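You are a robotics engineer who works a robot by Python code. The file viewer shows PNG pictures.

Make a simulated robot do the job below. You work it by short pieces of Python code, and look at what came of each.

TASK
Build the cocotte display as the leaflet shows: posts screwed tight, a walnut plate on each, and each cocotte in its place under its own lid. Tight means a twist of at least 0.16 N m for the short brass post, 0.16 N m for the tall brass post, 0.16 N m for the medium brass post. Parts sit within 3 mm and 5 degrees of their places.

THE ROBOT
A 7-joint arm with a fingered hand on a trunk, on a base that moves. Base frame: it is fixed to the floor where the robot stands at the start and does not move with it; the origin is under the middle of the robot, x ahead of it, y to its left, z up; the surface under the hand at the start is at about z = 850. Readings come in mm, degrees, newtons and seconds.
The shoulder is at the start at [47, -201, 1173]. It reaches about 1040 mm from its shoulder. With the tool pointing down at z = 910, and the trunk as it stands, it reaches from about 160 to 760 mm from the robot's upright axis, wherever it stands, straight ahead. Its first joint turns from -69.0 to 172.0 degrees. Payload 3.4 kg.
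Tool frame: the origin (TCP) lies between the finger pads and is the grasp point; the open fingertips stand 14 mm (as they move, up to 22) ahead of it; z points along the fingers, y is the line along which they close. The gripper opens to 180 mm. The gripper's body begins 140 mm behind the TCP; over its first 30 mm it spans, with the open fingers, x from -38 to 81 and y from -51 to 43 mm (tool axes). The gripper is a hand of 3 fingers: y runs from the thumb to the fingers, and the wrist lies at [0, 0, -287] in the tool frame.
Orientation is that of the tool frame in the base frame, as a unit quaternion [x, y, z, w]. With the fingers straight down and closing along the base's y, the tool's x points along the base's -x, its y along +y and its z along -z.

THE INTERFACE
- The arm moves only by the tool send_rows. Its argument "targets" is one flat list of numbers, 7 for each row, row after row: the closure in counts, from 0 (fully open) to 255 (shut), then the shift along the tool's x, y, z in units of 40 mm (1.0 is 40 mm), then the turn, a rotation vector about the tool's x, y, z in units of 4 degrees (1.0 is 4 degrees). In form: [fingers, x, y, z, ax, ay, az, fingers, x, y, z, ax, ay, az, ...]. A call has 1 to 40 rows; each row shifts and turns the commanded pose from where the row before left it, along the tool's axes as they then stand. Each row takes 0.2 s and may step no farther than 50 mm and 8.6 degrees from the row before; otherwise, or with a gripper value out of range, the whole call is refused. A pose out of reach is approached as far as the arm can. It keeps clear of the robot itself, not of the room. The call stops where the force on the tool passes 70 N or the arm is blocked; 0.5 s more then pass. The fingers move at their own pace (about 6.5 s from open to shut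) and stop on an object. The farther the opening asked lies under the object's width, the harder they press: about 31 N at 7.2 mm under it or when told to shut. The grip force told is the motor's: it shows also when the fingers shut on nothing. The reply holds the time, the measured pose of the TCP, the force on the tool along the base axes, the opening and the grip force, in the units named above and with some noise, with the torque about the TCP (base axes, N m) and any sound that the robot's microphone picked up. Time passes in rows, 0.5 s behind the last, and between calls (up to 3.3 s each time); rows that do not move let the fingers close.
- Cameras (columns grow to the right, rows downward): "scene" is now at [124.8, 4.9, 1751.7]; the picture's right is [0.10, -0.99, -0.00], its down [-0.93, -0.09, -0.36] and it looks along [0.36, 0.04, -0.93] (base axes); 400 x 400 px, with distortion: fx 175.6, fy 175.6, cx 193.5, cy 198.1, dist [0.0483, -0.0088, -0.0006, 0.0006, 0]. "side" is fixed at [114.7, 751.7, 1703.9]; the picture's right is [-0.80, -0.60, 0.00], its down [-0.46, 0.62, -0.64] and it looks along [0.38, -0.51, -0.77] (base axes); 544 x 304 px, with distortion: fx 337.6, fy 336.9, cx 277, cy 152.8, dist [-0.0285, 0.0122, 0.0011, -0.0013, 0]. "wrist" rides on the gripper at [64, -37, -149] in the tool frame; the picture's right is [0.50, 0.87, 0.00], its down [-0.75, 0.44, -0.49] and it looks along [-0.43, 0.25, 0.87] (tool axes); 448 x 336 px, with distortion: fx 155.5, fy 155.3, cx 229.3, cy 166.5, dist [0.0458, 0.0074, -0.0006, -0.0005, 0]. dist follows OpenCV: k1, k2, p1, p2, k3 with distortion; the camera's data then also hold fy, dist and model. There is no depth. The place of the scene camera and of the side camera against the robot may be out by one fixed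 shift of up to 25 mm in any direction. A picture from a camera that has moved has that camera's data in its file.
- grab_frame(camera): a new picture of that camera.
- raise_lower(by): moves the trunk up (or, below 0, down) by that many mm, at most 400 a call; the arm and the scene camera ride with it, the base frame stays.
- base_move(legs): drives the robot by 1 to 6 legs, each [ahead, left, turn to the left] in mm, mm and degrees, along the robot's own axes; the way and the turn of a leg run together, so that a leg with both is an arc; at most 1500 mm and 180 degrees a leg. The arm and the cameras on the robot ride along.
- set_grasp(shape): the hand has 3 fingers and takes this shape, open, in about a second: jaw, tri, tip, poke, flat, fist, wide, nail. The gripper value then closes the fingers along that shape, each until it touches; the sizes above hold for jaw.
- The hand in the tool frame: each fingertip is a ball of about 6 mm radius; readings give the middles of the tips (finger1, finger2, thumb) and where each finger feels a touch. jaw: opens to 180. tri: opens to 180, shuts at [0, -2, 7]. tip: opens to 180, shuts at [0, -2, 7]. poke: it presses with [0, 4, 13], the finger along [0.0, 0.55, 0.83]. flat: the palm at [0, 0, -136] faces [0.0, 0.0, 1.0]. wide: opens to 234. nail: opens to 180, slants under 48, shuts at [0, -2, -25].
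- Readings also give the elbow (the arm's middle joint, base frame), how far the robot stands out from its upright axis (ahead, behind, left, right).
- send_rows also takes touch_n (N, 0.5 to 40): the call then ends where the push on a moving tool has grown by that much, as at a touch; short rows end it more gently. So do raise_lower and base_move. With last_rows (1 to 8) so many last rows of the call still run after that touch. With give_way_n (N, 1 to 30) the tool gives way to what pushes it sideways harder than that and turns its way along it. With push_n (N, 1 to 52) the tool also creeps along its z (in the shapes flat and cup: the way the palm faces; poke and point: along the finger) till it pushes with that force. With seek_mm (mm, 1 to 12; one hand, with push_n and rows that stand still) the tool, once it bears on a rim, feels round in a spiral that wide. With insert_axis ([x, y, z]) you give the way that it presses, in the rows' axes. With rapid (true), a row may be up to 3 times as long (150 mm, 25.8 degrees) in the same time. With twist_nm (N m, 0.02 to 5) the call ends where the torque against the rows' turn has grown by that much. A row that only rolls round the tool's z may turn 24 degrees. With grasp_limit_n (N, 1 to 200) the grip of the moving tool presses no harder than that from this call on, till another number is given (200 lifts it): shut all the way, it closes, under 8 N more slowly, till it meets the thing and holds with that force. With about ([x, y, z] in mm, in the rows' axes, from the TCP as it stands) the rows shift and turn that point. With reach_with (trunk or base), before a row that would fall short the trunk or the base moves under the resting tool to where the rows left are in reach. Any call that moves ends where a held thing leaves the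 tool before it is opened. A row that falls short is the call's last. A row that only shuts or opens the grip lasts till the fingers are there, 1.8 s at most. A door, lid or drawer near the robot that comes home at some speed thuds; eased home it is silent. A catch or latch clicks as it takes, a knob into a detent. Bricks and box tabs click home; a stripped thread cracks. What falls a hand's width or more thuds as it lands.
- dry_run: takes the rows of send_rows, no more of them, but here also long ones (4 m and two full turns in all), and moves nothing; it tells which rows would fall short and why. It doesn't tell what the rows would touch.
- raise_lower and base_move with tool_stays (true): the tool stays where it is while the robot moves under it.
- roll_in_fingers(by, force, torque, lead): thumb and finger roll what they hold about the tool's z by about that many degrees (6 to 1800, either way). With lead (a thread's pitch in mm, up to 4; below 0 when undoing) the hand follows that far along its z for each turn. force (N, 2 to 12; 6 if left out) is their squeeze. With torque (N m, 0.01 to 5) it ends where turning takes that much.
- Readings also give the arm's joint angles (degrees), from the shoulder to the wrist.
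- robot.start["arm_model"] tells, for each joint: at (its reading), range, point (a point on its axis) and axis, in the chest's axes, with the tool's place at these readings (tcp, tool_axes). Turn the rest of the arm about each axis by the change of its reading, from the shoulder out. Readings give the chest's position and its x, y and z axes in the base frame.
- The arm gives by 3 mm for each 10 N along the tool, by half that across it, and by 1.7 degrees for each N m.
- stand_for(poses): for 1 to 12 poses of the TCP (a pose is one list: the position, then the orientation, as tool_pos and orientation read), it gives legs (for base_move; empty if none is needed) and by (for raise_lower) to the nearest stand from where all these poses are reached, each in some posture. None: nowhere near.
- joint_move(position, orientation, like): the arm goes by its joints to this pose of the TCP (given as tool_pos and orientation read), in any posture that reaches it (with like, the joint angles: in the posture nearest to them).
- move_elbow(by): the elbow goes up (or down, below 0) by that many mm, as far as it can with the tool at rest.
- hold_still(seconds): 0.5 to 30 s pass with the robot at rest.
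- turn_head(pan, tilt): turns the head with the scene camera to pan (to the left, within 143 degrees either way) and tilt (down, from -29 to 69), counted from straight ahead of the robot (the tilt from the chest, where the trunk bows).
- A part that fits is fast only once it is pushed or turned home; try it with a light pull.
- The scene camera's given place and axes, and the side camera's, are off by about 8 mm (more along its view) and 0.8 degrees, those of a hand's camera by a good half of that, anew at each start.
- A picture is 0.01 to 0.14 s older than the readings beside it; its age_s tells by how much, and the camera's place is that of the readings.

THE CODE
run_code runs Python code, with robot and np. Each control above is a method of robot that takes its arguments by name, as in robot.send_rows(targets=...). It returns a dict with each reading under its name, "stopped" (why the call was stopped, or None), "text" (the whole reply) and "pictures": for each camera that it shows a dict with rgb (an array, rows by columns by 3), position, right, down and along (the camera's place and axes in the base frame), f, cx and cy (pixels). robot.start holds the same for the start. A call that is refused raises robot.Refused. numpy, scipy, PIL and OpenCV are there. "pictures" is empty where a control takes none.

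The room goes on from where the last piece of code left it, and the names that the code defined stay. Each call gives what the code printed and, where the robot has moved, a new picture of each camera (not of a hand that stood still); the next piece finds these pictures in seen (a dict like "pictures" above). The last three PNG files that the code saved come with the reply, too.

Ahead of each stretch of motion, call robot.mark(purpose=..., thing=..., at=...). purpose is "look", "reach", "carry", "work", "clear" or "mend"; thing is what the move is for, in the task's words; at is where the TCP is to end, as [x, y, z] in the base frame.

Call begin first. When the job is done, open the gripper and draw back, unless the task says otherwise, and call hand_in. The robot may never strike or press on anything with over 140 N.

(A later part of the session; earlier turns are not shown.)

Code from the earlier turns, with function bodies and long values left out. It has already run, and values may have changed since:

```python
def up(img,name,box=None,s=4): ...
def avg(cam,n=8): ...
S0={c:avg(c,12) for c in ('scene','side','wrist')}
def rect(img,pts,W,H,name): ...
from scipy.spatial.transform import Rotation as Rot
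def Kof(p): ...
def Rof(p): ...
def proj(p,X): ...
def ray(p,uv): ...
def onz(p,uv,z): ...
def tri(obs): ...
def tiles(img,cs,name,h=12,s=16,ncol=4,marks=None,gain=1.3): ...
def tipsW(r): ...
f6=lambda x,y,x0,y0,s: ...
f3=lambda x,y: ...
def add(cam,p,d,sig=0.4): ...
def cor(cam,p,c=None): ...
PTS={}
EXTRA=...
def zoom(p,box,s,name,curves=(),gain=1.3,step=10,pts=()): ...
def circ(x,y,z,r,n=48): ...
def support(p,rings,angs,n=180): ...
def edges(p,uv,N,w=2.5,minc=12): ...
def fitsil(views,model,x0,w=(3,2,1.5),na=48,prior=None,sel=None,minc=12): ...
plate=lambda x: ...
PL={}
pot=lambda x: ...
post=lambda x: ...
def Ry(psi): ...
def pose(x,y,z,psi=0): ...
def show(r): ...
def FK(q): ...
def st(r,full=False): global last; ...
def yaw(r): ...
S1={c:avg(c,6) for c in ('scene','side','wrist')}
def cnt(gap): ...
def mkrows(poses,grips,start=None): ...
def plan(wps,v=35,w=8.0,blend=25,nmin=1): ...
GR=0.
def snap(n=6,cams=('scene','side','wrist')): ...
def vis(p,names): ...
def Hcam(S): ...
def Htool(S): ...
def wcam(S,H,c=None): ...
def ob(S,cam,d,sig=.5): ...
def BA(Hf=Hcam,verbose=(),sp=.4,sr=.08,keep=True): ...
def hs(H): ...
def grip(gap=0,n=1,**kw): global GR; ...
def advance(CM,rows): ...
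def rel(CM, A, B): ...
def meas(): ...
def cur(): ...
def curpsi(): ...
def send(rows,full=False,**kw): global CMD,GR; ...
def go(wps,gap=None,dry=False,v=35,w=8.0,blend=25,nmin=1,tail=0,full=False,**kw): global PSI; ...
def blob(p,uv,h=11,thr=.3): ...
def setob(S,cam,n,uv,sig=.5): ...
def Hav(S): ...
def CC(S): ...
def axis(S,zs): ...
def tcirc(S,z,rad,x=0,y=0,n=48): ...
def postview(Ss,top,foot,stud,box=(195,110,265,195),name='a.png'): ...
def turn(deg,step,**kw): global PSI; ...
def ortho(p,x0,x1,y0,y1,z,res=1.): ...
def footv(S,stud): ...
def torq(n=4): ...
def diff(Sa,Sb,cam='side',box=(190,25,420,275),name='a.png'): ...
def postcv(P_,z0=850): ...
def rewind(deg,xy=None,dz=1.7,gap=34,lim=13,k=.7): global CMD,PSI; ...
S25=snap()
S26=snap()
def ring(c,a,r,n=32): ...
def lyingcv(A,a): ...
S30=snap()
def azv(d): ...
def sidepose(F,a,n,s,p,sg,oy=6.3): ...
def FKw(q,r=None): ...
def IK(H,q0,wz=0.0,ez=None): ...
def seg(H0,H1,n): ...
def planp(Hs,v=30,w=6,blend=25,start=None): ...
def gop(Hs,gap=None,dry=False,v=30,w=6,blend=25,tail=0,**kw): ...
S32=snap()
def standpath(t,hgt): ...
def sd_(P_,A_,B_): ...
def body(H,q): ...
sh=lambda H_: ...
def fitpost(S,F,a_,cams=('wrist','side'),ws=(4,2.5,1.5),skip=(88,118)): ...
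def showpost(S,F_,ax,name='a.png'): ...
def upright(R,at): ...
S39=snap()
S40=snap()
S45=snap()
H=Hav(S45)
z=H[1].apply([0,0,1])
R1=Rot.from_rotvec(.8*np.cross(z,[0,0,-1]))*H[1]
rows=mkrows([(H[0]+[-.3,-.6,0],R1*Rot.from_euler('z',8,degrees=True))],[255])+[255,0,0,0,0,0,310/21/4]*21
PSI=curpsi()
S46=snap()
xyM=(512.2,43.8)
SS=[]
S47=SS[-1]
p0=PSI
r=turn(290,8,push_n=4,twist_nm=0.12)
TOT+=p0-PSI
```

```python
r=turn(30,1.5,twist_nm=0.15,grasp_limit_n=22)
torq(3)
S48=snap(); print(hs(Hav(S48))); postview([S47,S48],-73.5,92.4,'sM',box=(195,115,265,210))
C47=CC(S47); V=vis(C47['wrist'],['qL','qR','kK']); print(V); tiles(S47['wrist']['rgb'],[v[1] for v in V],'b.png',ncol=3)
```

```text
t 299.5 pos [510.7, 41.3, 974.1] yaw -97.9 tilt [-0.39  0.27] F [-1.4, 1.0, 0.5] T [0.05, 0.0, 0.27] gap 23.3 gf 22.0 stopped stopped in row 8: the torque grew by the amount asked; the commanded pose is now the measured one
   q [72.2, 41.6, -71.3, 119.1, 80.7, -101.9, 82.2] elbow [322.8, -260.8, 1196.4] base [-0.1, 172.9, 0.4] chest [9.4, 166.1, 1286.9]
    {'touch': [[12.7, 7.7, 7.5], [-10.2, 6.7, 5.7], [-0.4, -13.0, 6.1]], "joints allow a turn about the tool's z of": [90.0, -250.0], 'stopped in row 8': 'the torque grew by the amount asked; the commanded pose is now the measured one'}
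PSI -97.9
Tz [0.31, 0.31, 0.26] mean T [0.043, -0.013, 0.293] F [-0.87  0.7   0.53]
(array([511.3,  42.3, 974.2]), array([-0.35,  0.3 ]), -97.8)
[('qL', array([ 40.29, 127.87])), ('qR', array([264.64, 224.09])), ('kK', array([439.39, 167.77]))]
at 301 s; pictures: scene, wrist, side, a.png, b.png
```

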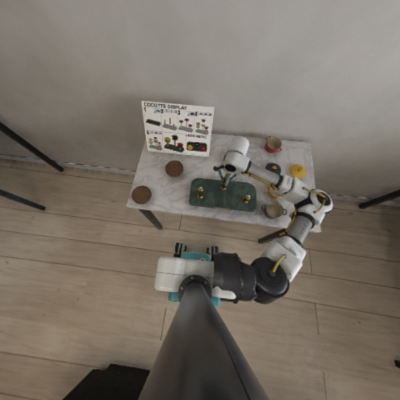

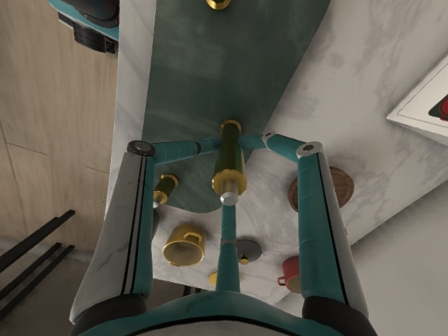

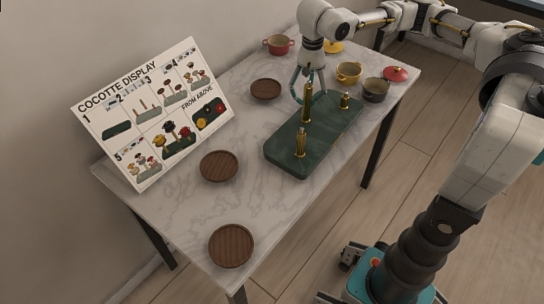

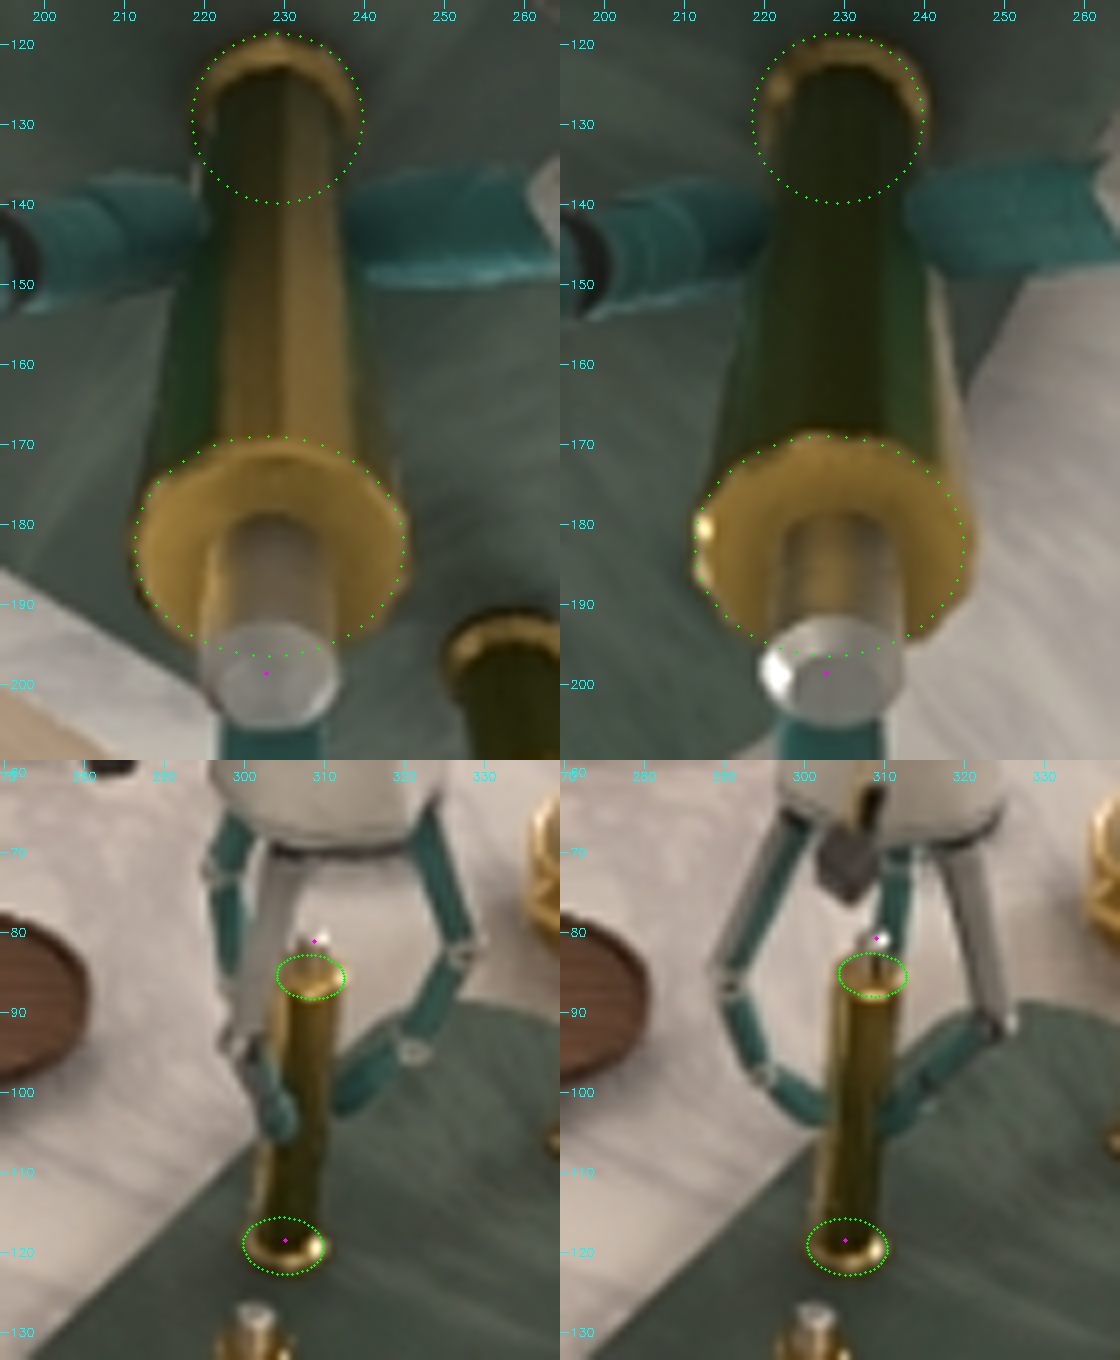

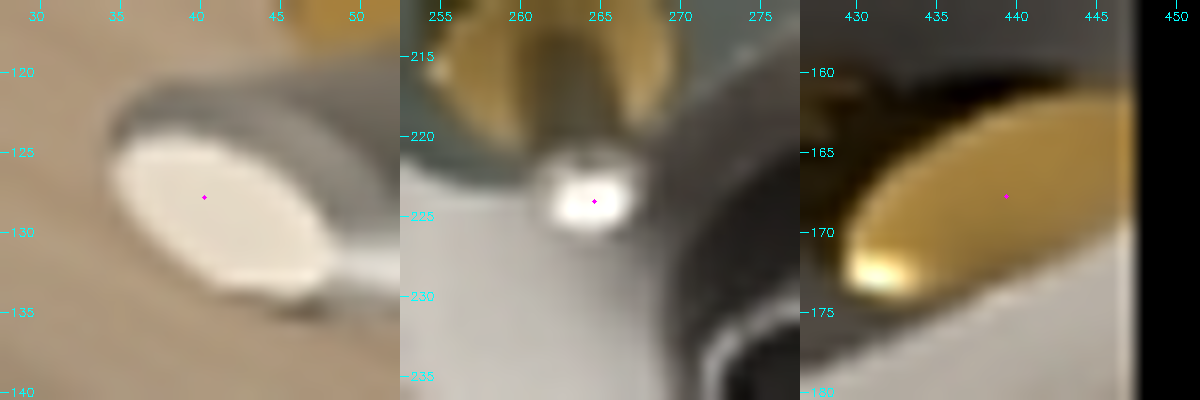

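```python
PTS['qM']=np.array([512,43.2,1049.])
ob(S47,'wrist',{'qL':(41.3,128.9),'qR':(264.3,224.2),'qM':(228.3,200.2)},.7); ob(S48,'wrist',{'qM':(228.5,199.8)},.7); ob(S48,'side',{'qM':(308.9,80.8)},.5)
EXTRA.append(lambda P:[(P['qM'][0]-P['sM'][0])/.3,(P['qM'][1]-P['sM'][1])/.3,((P['qM'][2]-P['pT'][2])-(P['qL'][2]-P['pM'][2]))/.5])
KP=('qL','qM','qR','kK','kR','kY'); BA(Hav,KP,sp=.6,sr=.12)
def V_(*L): return [CC(S)[c] for S,c in L]
x,sg,m,E=fitsil(V_((S48,'side'),(S1,'scene'),(S1,'wrist'),(S26,'wrist'),(S25,'wrist'),(S40,'wrist'),(S39,'wrist')),plate,[723,-11,884,58,11],prior=[20,20,20,10,5],w=(5,3,2)); print('C',x,sg,m); PL['C']=x
x,sg,m,E=fitsil(V_((S48,'side'),(S1,'scene'),(S1,'wrist'),(S0,'wrist'),(S32,'wrist')),plate,[618,359,884,58,11],prior=[20,20,20,10,5],w=(4,3,2)); print('B',x,sg,m); PL['B']=x
x,sg,m,E=fitsil(V_((S48,'side'),(S1,'scene'),(S1,'wrist'),(S0,'wrist')),plate,[419,531,884,58,11],prior=[20,20,20,10,5],w=(4,3,2)); print('A',x,sg,m); PL['A']=x
zoom(CC(S39)['wrist'],(220,140,300,215),12,'a.png',curves=[circ(*r_) for r_ in plate(PL['C'])],gain=2)
zoom(CC(S32)['wrist'],(120,165,215,265),11,'b.png',curves=[circ(*r_) for n in 'AB' for r_ in plate(PL[n])],gain=2)
zoom(CC(S30)['wrist'],(310,0,448,130),8,'c.png',curves=[circ(*r_,n=90) for n in 'C' for r_ in plate(PL[n])],gain=2)
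```

```text
scene [-6.07  9.1  -6.39 -0.18  0.16  0.4 ] [3.19 4.08 2.1  0.25 0.18 0.11]
side [ 1.48  8.03 -2.23 -0.36  0.42  0.16] [2.38 2.86 2.57 0.17 0.13 0.12]
wrist [ 1.56  5.56 -3.43  0.08 -0.32 -0.03] [0.38 0.45 0.67 0.11 0.09 0.08]
kK [ 681.92 -274.78  881.96] [2.95 2.94 2.92]
kR [ 377.26 -416.2   884.5 ] [1.26 2.9  2.65]
kY [ 682.6  -426.73  884.46] [2.36 3.09 2.67]
qL [442.93 178.38 999.52] [0.36 0.36 0.76]
qM [ 511.95   43.03 1049.15] [0.39 0.42 0.94]
qR [441.07 -91.31 948.64] [0.44 0.48 0.94]
big [(0, 'scene', 'Tfl', [-0.1, 1.1]), (0, 'wrist', 2, [1.2, 0.2]), (2, 'wrist', 0, [-0.9, 0.4])]
cost 28.901940719519565 386
C [724.29 -10.05 882.41  58.8   10.1 ] [0.12 0.09 0.24 0.11 0.48] 0.22209738002920573
B [617.75 360.46 883.06  58.44  10.92] [0.14 0.15 0.27 0.15 0.62] 0.18605553332113026
A [418.5  532.51 883.36  58.22  12.36] [0.13 0.15 0.43 0.19 0.95] 0.10948860050002353
at 301 s; pictures: a.png, b.png, c.png
```

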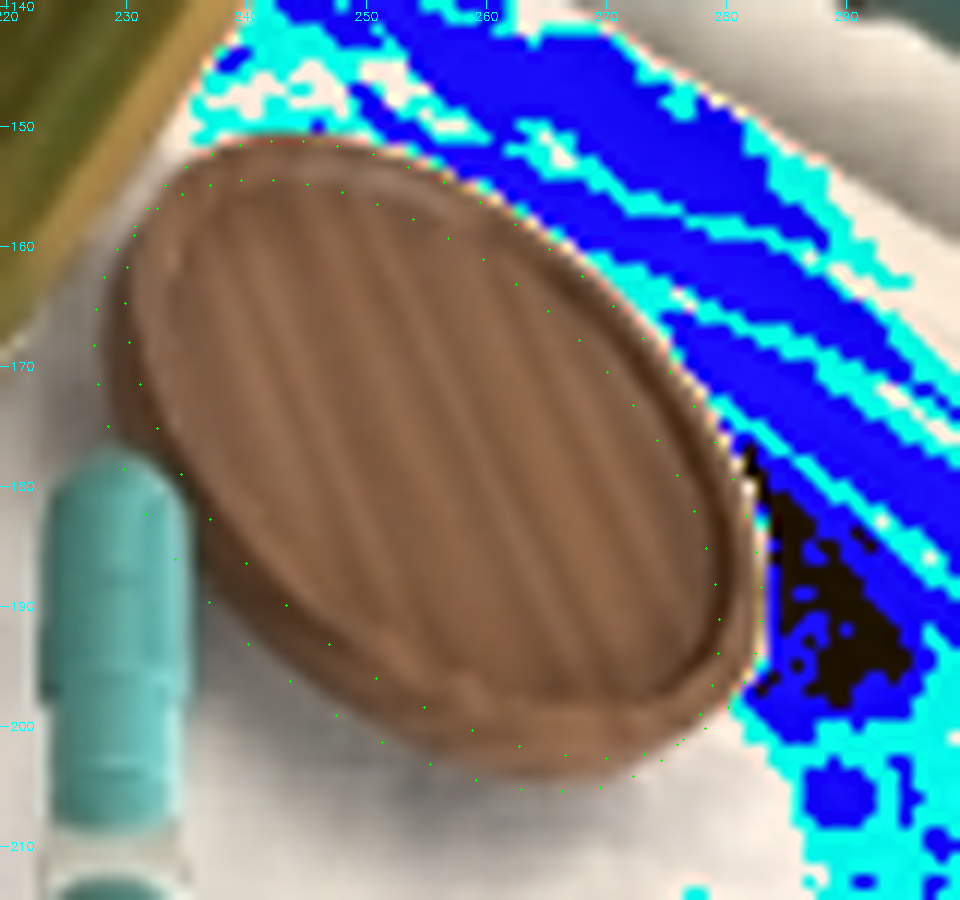

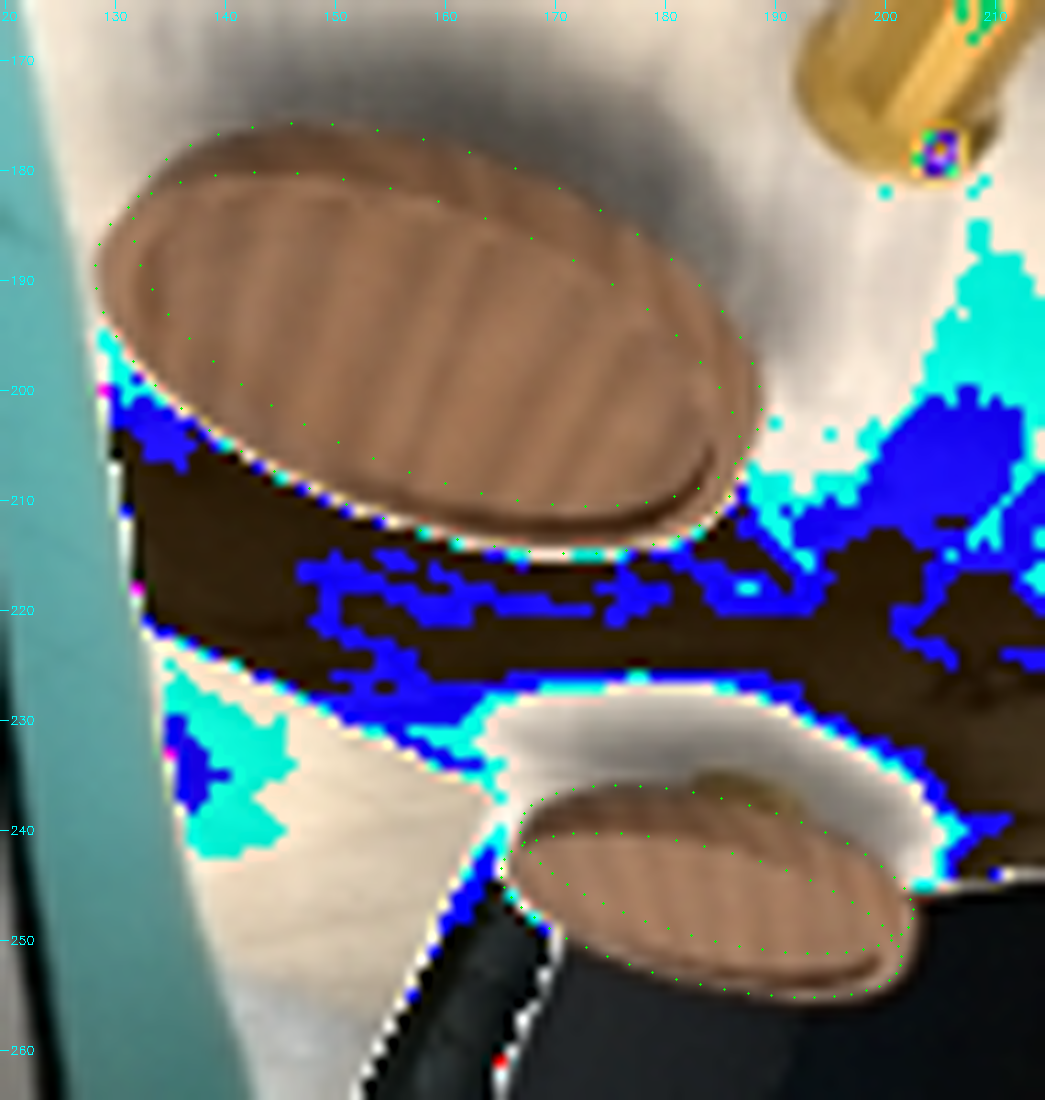

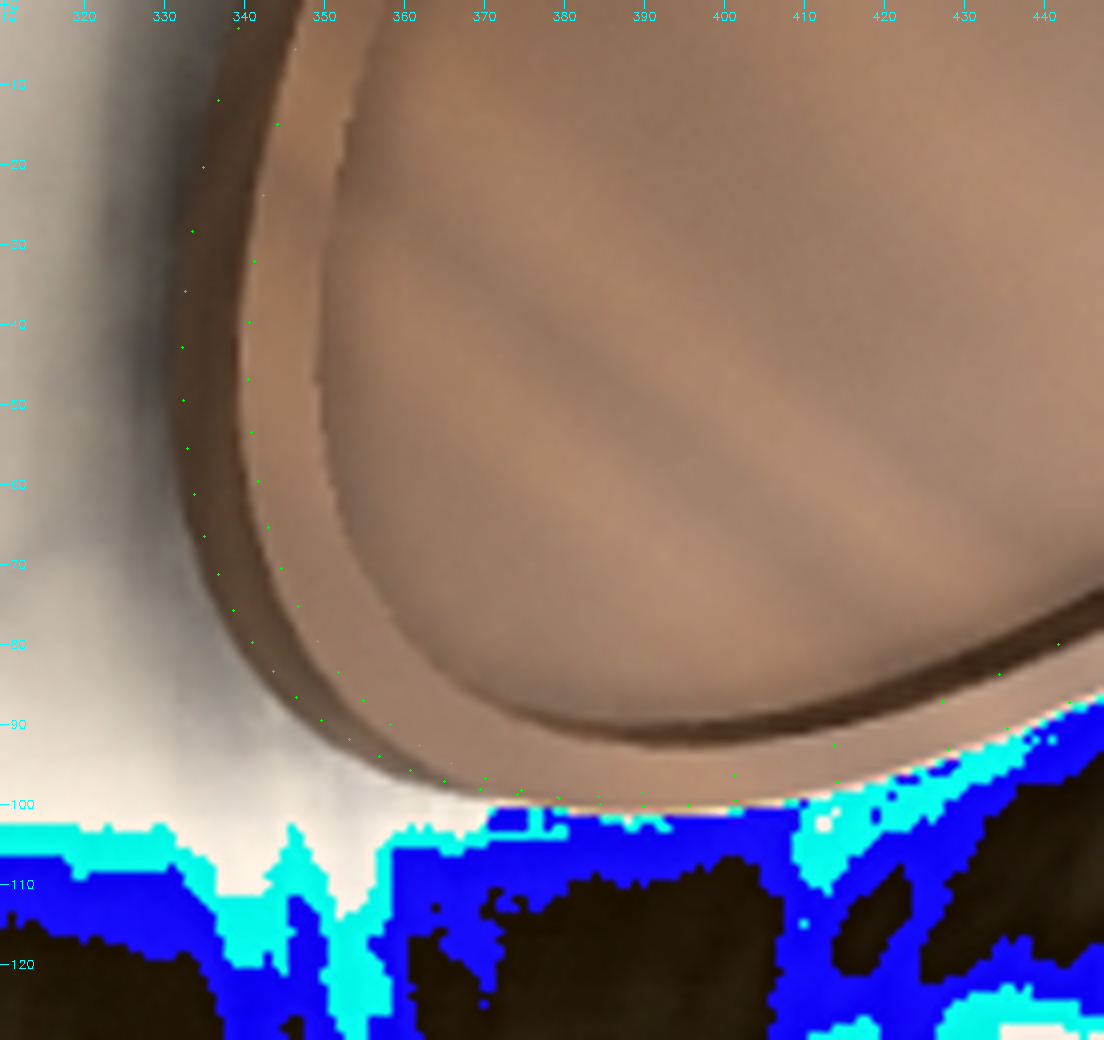

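```python
CMD=Hav(S48); PSI=-98
robot.mark(purpose='clear',thing='tall brass post',at=[512,43,1085])
r=grip(46)
robot.mark(purpose='reach',thing='walnut plate',at=[724,-10,883])
r=go([(512,43,1092,-96),(640,10,1080,-90),(724,-10,1000,-85),(724,-10,925,-85)],gap=146,v=24,blend=35)
S49=snap(); C49=CC(S49); print(hs(Hav(S49)),Hav(S49)[0]-CMD[0])
def fitplate(S,x0,fix=True,w=(4,2.5,1.5),cams=('wrist',)):
    C=CC(S); x,sg,m,E=fitsil([C[c] for c in cams],plate,x0,prior=[20,20,.3 if fix else 10,2 if fix else .05,.3],w=w,na=72); print('plate',x,sg,m,[len(e) for e in E]); return x
xc=fitplate(S49,[724.3,-10,883,58.5,10.5])
zoom(C49['wrist'],(150,70,310,210),7,'a.png',curves=[circ(*r_) for r_ in plate(xc)])
```

```text
t 302.4 pos [510.9, 41.0, 973.8] yaw -98.4 tilt [-0.4   0.11] F [-0.6, 0.1, -0.2] T [0.03, 0.04, 0.02] gap 45.8 gf 0.2 stopped None
   q [72.2, 41.6, -71.3, 119.1, 80.7, -101.9, 82.7] elbow [319.6, -262.7, 1194.9] base [-0.1, 172.9, 0.4] chest [9.8, 166.1, 1286.9]
    {'mean force': [-0.15, 0.16, 0.5], "joints allow a turn about the tool's z of": [90.0, -250.0]}
   tips [[25.1, 15.5, 7.1], [-25.0, 14.0, 6.7], [-0.6, -29.0, 7.1]]
21 rows
t 307.1 pos [725.5, -12.8, 924.8] yaw -85.7 tilt [ 0.17 -0.32] F [-0.3, -0.4, 0.6] T [0.02, -0.03, -0.01] gap 146.9 gf 0.1 stopped None
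   q [81.1, 24.4, -82.8, 65.1, 79.8, -89.1, 36.0] elbow [386.7, -160.7, 1225.9] base [-0.1, 172.9, 0.4] chest [9.4, 165.7, 1285.5]
    {"joints allow a turn about the tool's z of": [140.0, -200.0]}
   meas-cmd [ 1.5 -2.8 -0.2]
(array([724.7, -11.3, 925.1]), array([ 0.2 , -0.36]), -85.7) [ 0.71 -1.29  0.1 ]
plate [725.09 -10.61 883.    58.51  10.45] [0.1  0.12 0.3  0.11 0.31] 0.08779013853578022 [72]
at 307 s; pictures: scene, wrist, side, a.png
```

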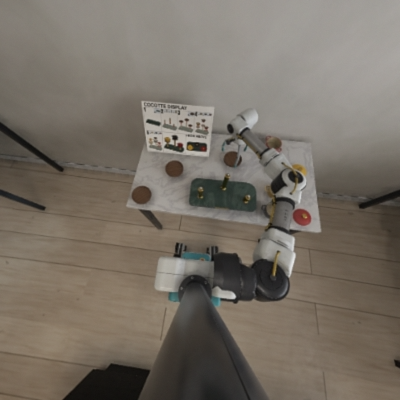

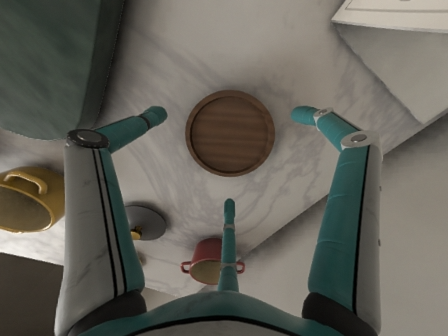

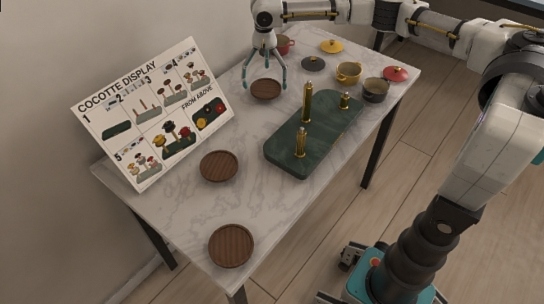

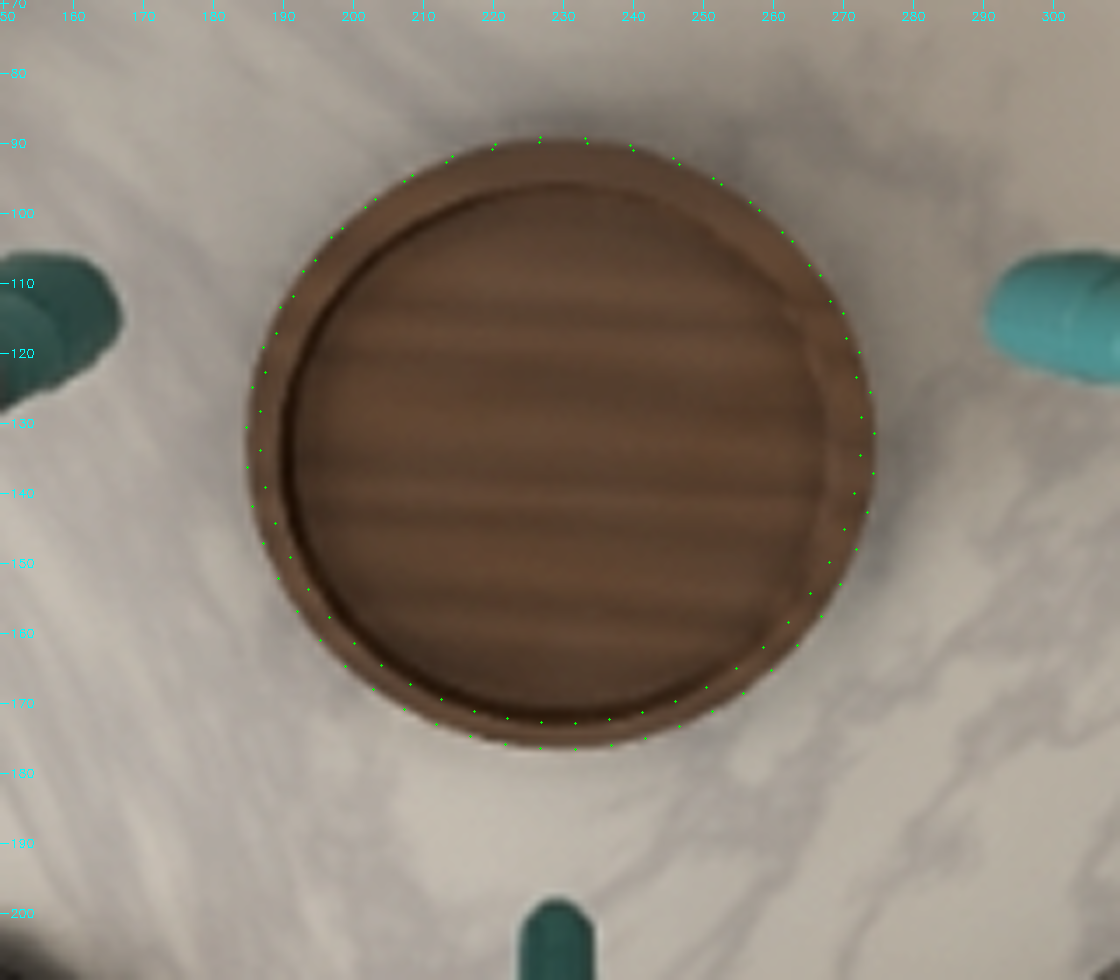

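```python
OFF=Hav(S49)[0]-CMD[0]
r=go([(xc[0]-OFF[0],xc[1]-OFF[1],883,-85)],gap=138,v=12)
r=grip(0,3,grasp_limit_n=15)
S50=snap(); C50=CC(S50); print(hs(Hav(S50)),Hav(S50)[0]-CMD[0])
xc=fitplate(S50,xc)
zoom(C50['wrist'],(150,70,310,220),7,'a.png',curves=[circ(*r_) for r_ in plate(xc)])
```

```text
7 rows
t 308.9 pos [726.0, -12.4, 883.3] yaw -85.7 tilt [ 0.26 -0.4 ] F [0.8, -0.6, -0.1] T [-0.01, 0.03, -0.01] gap 137.2 gf 0.1 stopped None
   q [77.9, 23.3, -83.2, 62.5, 77.9, -85.8, 34.8] elbow [382.9, -154.0, 1206.2] base [-0.1, 172.9, 0.4] chest [9.3, 165.7, 1285.5]
    {"joints allow a turn about the tool's z of": [140.0, -200.0]}
   meas-cmd [ 1.6 -3.1  0.3]
t 310.9 pos [725.7, -12.5, 883.0] yaw -85.7 tilt [ 0.26 -0.4 ] F [-1.2, -0.4, 0.6] T [0.01, 0.02, -0.01] gap 109.1 gf 14.9 stopped None
   q [77.8, 23.3, -83.2, 62.6, 77.9, -85.8, 34.8] elbow [382.9, -154.0, 1206.2] base [-0.1, 172.9, 0.4] chest [9.3, 165.8, 1285.5]
    {'mean force': [-0.33, -0.08, -0.07], 'touch': [[51.6, 29.8, 6.9], [-49.3, 29.4, 6.4], [-0.2, -57.1, 5.8]], "joints allow a turn about the tool's z of": [140.0, -200.0]}
   tips [[54.0, 31.7, 7.0], [-53.8, 31.1, 6.9], [-0.3, -60.3, 6.9]]
(array([725.4, -11.9, 883.1]), array([ 0.21, -0.35]), -85.7) [ 1.   -2.55  0.13]
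plate [726.58 -11.17 883.    58.73  10.38] [0.11 0.14 0.3  0.13 0.32] 0.09317383614542658 [66]
at 311 s; pictures: scene, wrist, side, a.png
```

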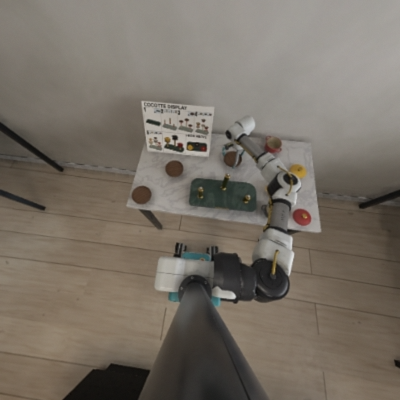

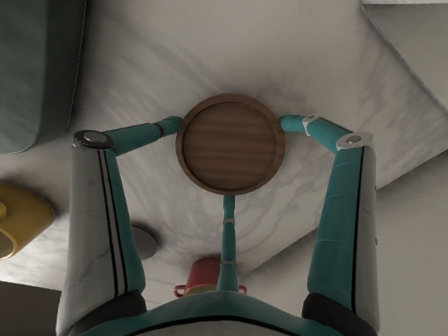

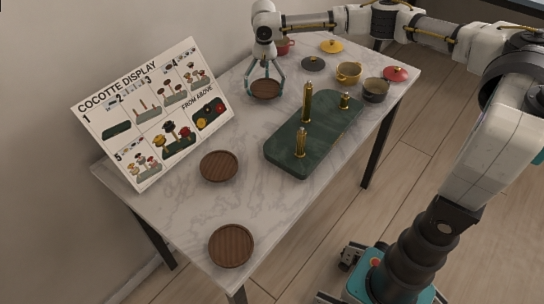

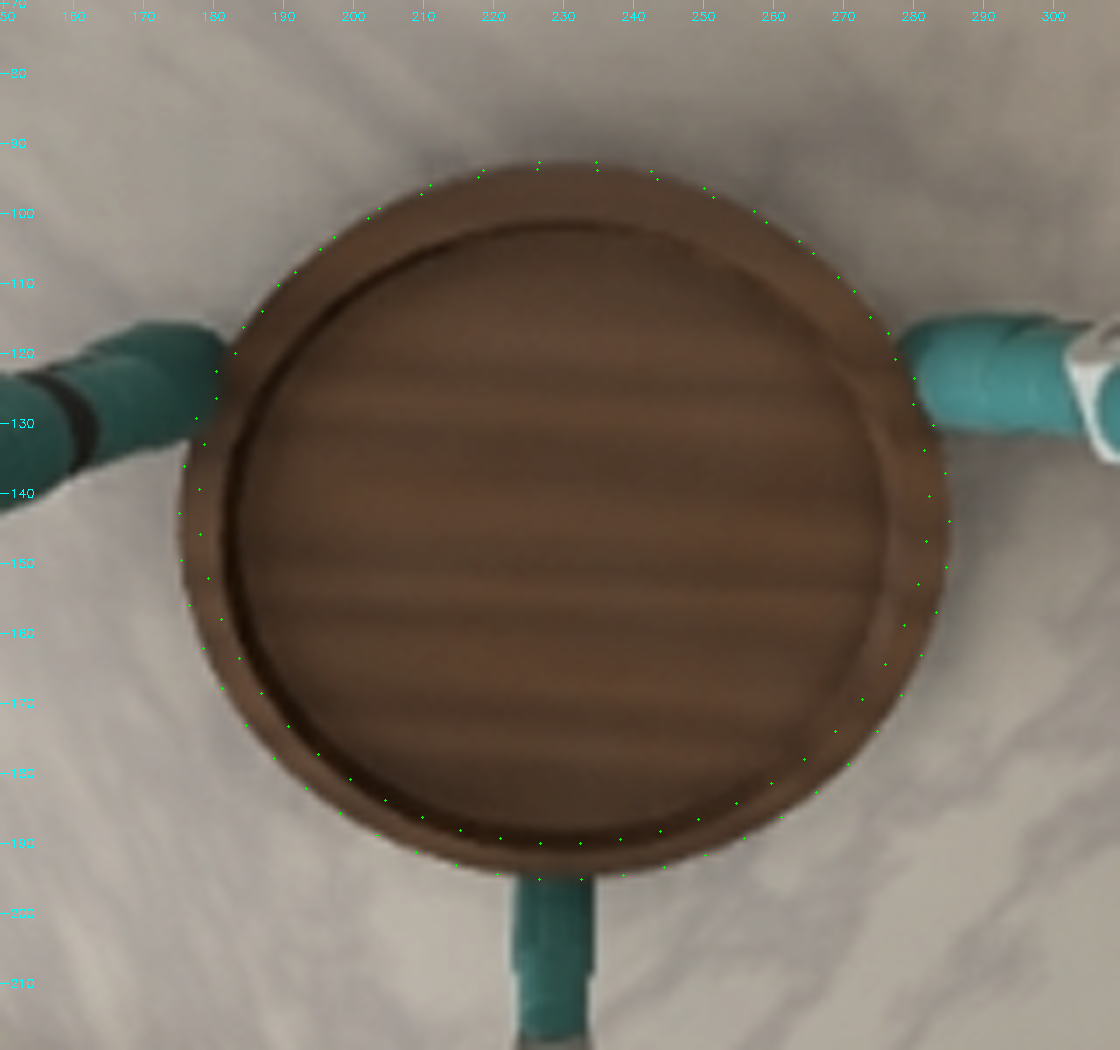

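```python
robot.mark(purpose='carry',thing='walnut plate',at=[441,-91,964])
p=CMD[0]; t=PTS['qR'][:2]-[1.2,.7]-np.array([0,-1.2])
r=go([(p[0],p[1],950,-85),(590,-85,1008,-85),(t[0],t[1],1012,-85),(t[0],t[1],992,-85)],v=28,blend=30,tail=2)
S51=snap(); C51=CC(S51); H=Hav(S51); print(hs(H),H[0]-CMD[0])
xc=fitplate(S51,[H[0][0]+1,H[0][1]+1,H[0][2],58.7,10.5],cams=('wrist',))
zoom(C51['side'],(310,50,385,120),12,'a.png',curves=[circ(*r_) for r_ in plate(xc)],pts=proj(C51['side'],PTS['qR']))
V=vis(C51['wrist'],['qL','qM','kK','kR','kY']); print(V); tiles(S51['wrist']['rgb'],[v[1] for v in V],'b.png',ncol=3)
```

```text
17 rows
t 315.0 pos [438.2, -91.4, 991.9] yaw -85.7 tilt [ 0.17 -0.32] F [0.6, -0.2, -1.6] T [0.01, 0.01, 0.01] gap 109.0 gf 15.3 stopped None
   q [78.7, 66.2, -76.7, 134.1, 87.3, -95.5, 63.0] elbow [208.0, -369.9, 1254.2] base [-0.2, 172.9, 0.4] chest [8.8, 162.5, 1284.6]
    {'mean force': [-0.37, -0.39, -2.4], 'touch': [[52.3, 29.8, 6.8], [-50.7, 30.8, 6.9], [0.0, -56.6, 6.1]], "joints allow a turn about the tool's z of": [110.0, -230.0]}
   meas-cmd [-1.7 -0.6 -0.1]
(array([438.3, -90.2, 992. ]), array([ 0.18, -0.36]), -85.7) [-1.53  0.63 -0.02]
plate [439.5  -89.18 991.98  58.58  10.51] [0.12 0.18 0.3  0.14 0.3 ] 0.09280796448435459 [37]
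[('kK', array([266.96, 236.67])), ('kR', array([131.53, 223.19])), ('kY', array([233.67, 265.14]))]
at 315 s; pictures: scene, wrist, side, a.png, b.png
```

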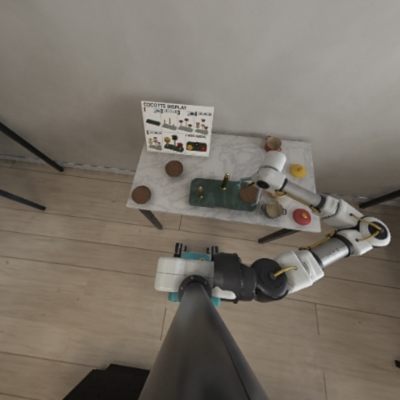

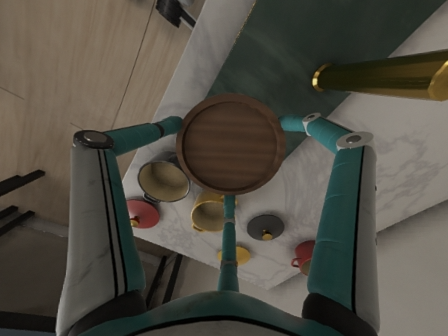

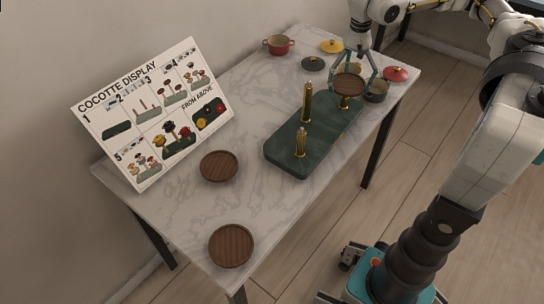

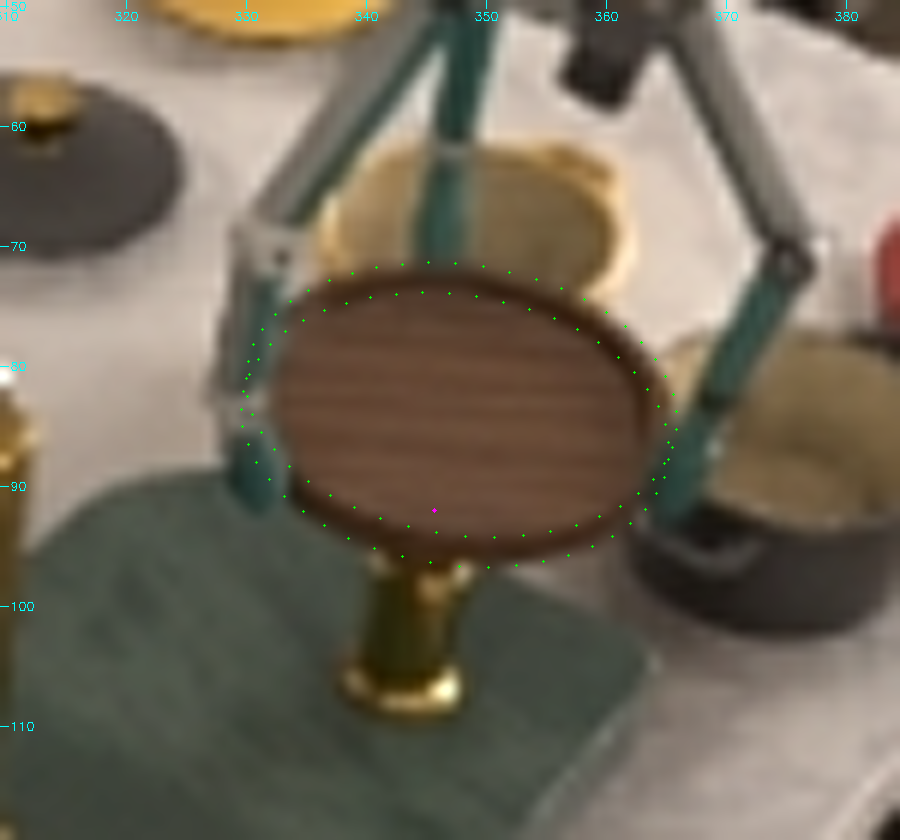

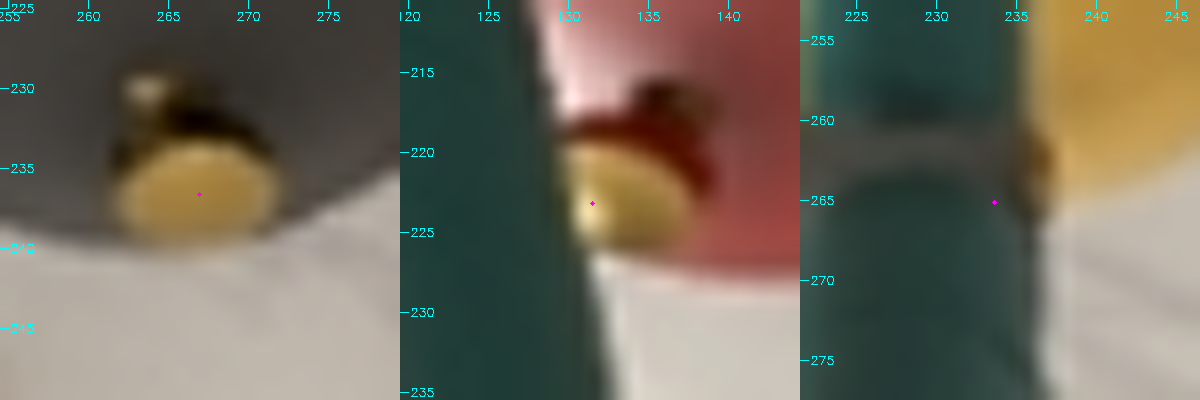

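```python
p=CMD[0]
r=go([(p[0]+1.3,p[1]-1.7,986,-85),(p[0]+1.3,p[1]-1.7,958,-85)],v=2.5,blend=2,touch_n=4)
S52=snap(); C52=CC(S52); H=Hav(S52); print(hs(H))
xc=fitplate(S52,[H[0][0]+1,H[0][1]+1,H[0][2],58.7,10.5])
zoom(C52['side'],(310,50,385,120),12,'a.png',curves=[circ(*r_) for r_ in plate(xc)],pts=proj(C52['side'],PTS['qR']))
```

```text
17 rows
t 318.5 pos [440.0, -93.7, 964.9] yaw -85.7 tilt [ 0.26 -0.4 ] F [0.7, 0.3, -0.6] T [0.02, 0.01, -0.03] gap 109.0 gf 15.1 stopped stopped in row 15: the force on the tool changed by as much as was asked; the commanded pose now lies on the row's line, as far along as the tool got
   q [75.7, 66.3, -78.1, 133.5, 83.5, -93.1, 62.2] elbow [203.8, -369.8, 1242.7] base [-0.2, 172.9, 0.4] chest [8.6, 162.6, 1284.6]
    {'touch': [[52.2, 29.7, 6.3], [-50.8, 30.3, 7.0], [0.0, -56.8, 6.4]], "joints allow a turn about the tool's z of": [110.0, -230.0], 'stopped in row 15': "the force on the tool changed by as much as was asked; the commanded pose now lies on the row's line, as far along as the tool got"}
(array([440. , -93.4, 965.2]), array([ 0.23, -0.41]), -85.7)
plate [441.13 -92.59 965.25  58.63  10.5 ] [0.14 0.18 0.3  0.15 0.3 ] 0.09619356424698532 [33]
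at 318 s; pictures: scene, wrist, side, a.png
```

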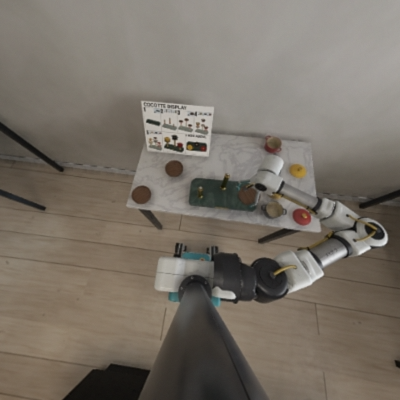

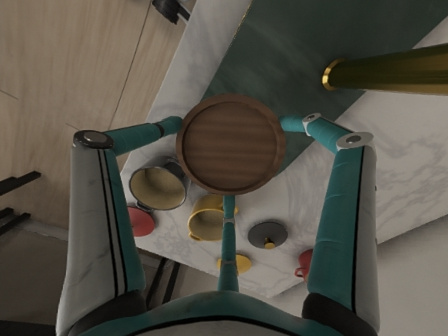

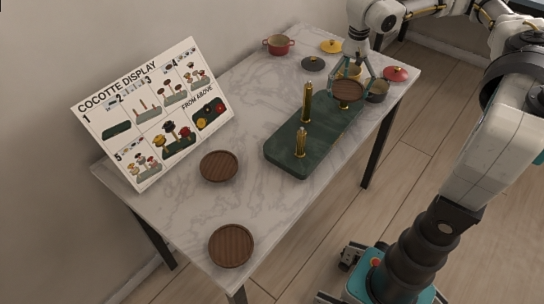

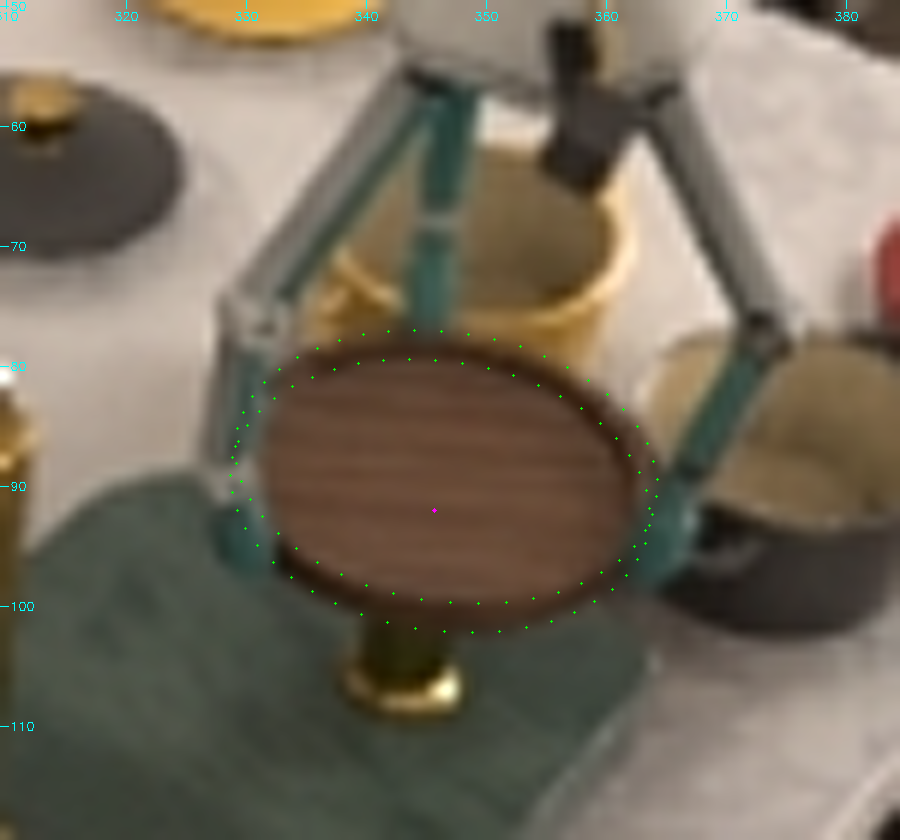

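```python
robot.mark(purpose='work',thing='walnut plate',at=[440,-93,964])
r=send([GR,0,0,0,0,0,0]*6,push_n=10,full=True)
S53=snap(); H=Hav(S53); print(hs(H))
xc=fitplate(S53,[H[0][0]+1,H[0][1]+1,H[0][2],58.7,10.5])
diff(S52,S53,'side',(310,50,385,120),'a.png'); diff(S52,S53,'wrist',(100,30,400,280),'b.png')
```

```text
t 319.8 pos [441.3, -92.3, 964.9] yaw -85.8 tilt [ 0.34 -0.47] F [-0.8, -0.9, 7.5] T [-0.01, 0.03, -0.03] gap 108.7 gf 15.0 stopped None
   q [75.5, 66.3, -78.1, 133.4, 83.2, -93.0, 62.1] elbow [205.8, -371.4, 1240.0] base [-0.2, 172.9, 0.4] chest [8.6, 163.4, 1286.1]
    {'mean force': [-0.72, -0.57, 5.79], 'touch': [[51.7, 30.6, 7.1], [-49.4, 30.3, 6.8], [-0.1, -57.6, 6.2]], "joints allow a turn about the tool's z of": [110.0, -230.0]}
clock: 319.8
tool_pos: [441.3, -92.3, 964.9]
orientation: [0.681, 0.733, -0.001, 0.005]
force: [-0.8, -0.9, 7.5]
mean force: [-0.72, -0.57, 5.79]
ft_torque: [-0.01, 0.03, -0.03]
finger_gap: 108.7
grasp_force: 15.0
shape: jaw
fingertips: [[54.8, 31.7, 7.3], [-52.9, 31.0, 6.6], [0.3, -59.8, 6.1]]
touch: [[51.7, 30.6, 7.1], [-49.4, 30.3, 6.8], [-0.1, -57.6, 6.2]]
joint angles: [75.5, 66.3, -78.1, 133.4, 83.2, -93.0, 62.1]
elbow: [205.8, -371.4, 1240.0]
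joints allow a turn about the tool's z of: [110.0, -230.0]
trunk travel left (down, up): [-391.0, 152.0]
robot x, y, heading: [-0.2, 172.9, 0.4]
stands out: [495.0, 260.0, 252.0, 618.0]
chest position: [8.6, 163.4, 1286.1]
chest axes: [[0.9998, 0.002, -0.0192], [-0.0019, 1.0, 0.0047], [0.0193, -0.0046, 0.9998]]
head pan, tilt: [5.8, 68.8]
(array([440.3, -92.3, 964.8]), array([ 0.36, -0.49]), -85.8)
plate [441.75 -91.83 964.81  58.97  10.5 ] [0.13 0.18 0.3  0.14 0.3 ] 0.072937476350009 [31]
at 320 s; pictures: scene, wrist, side, a.png, b.png
```

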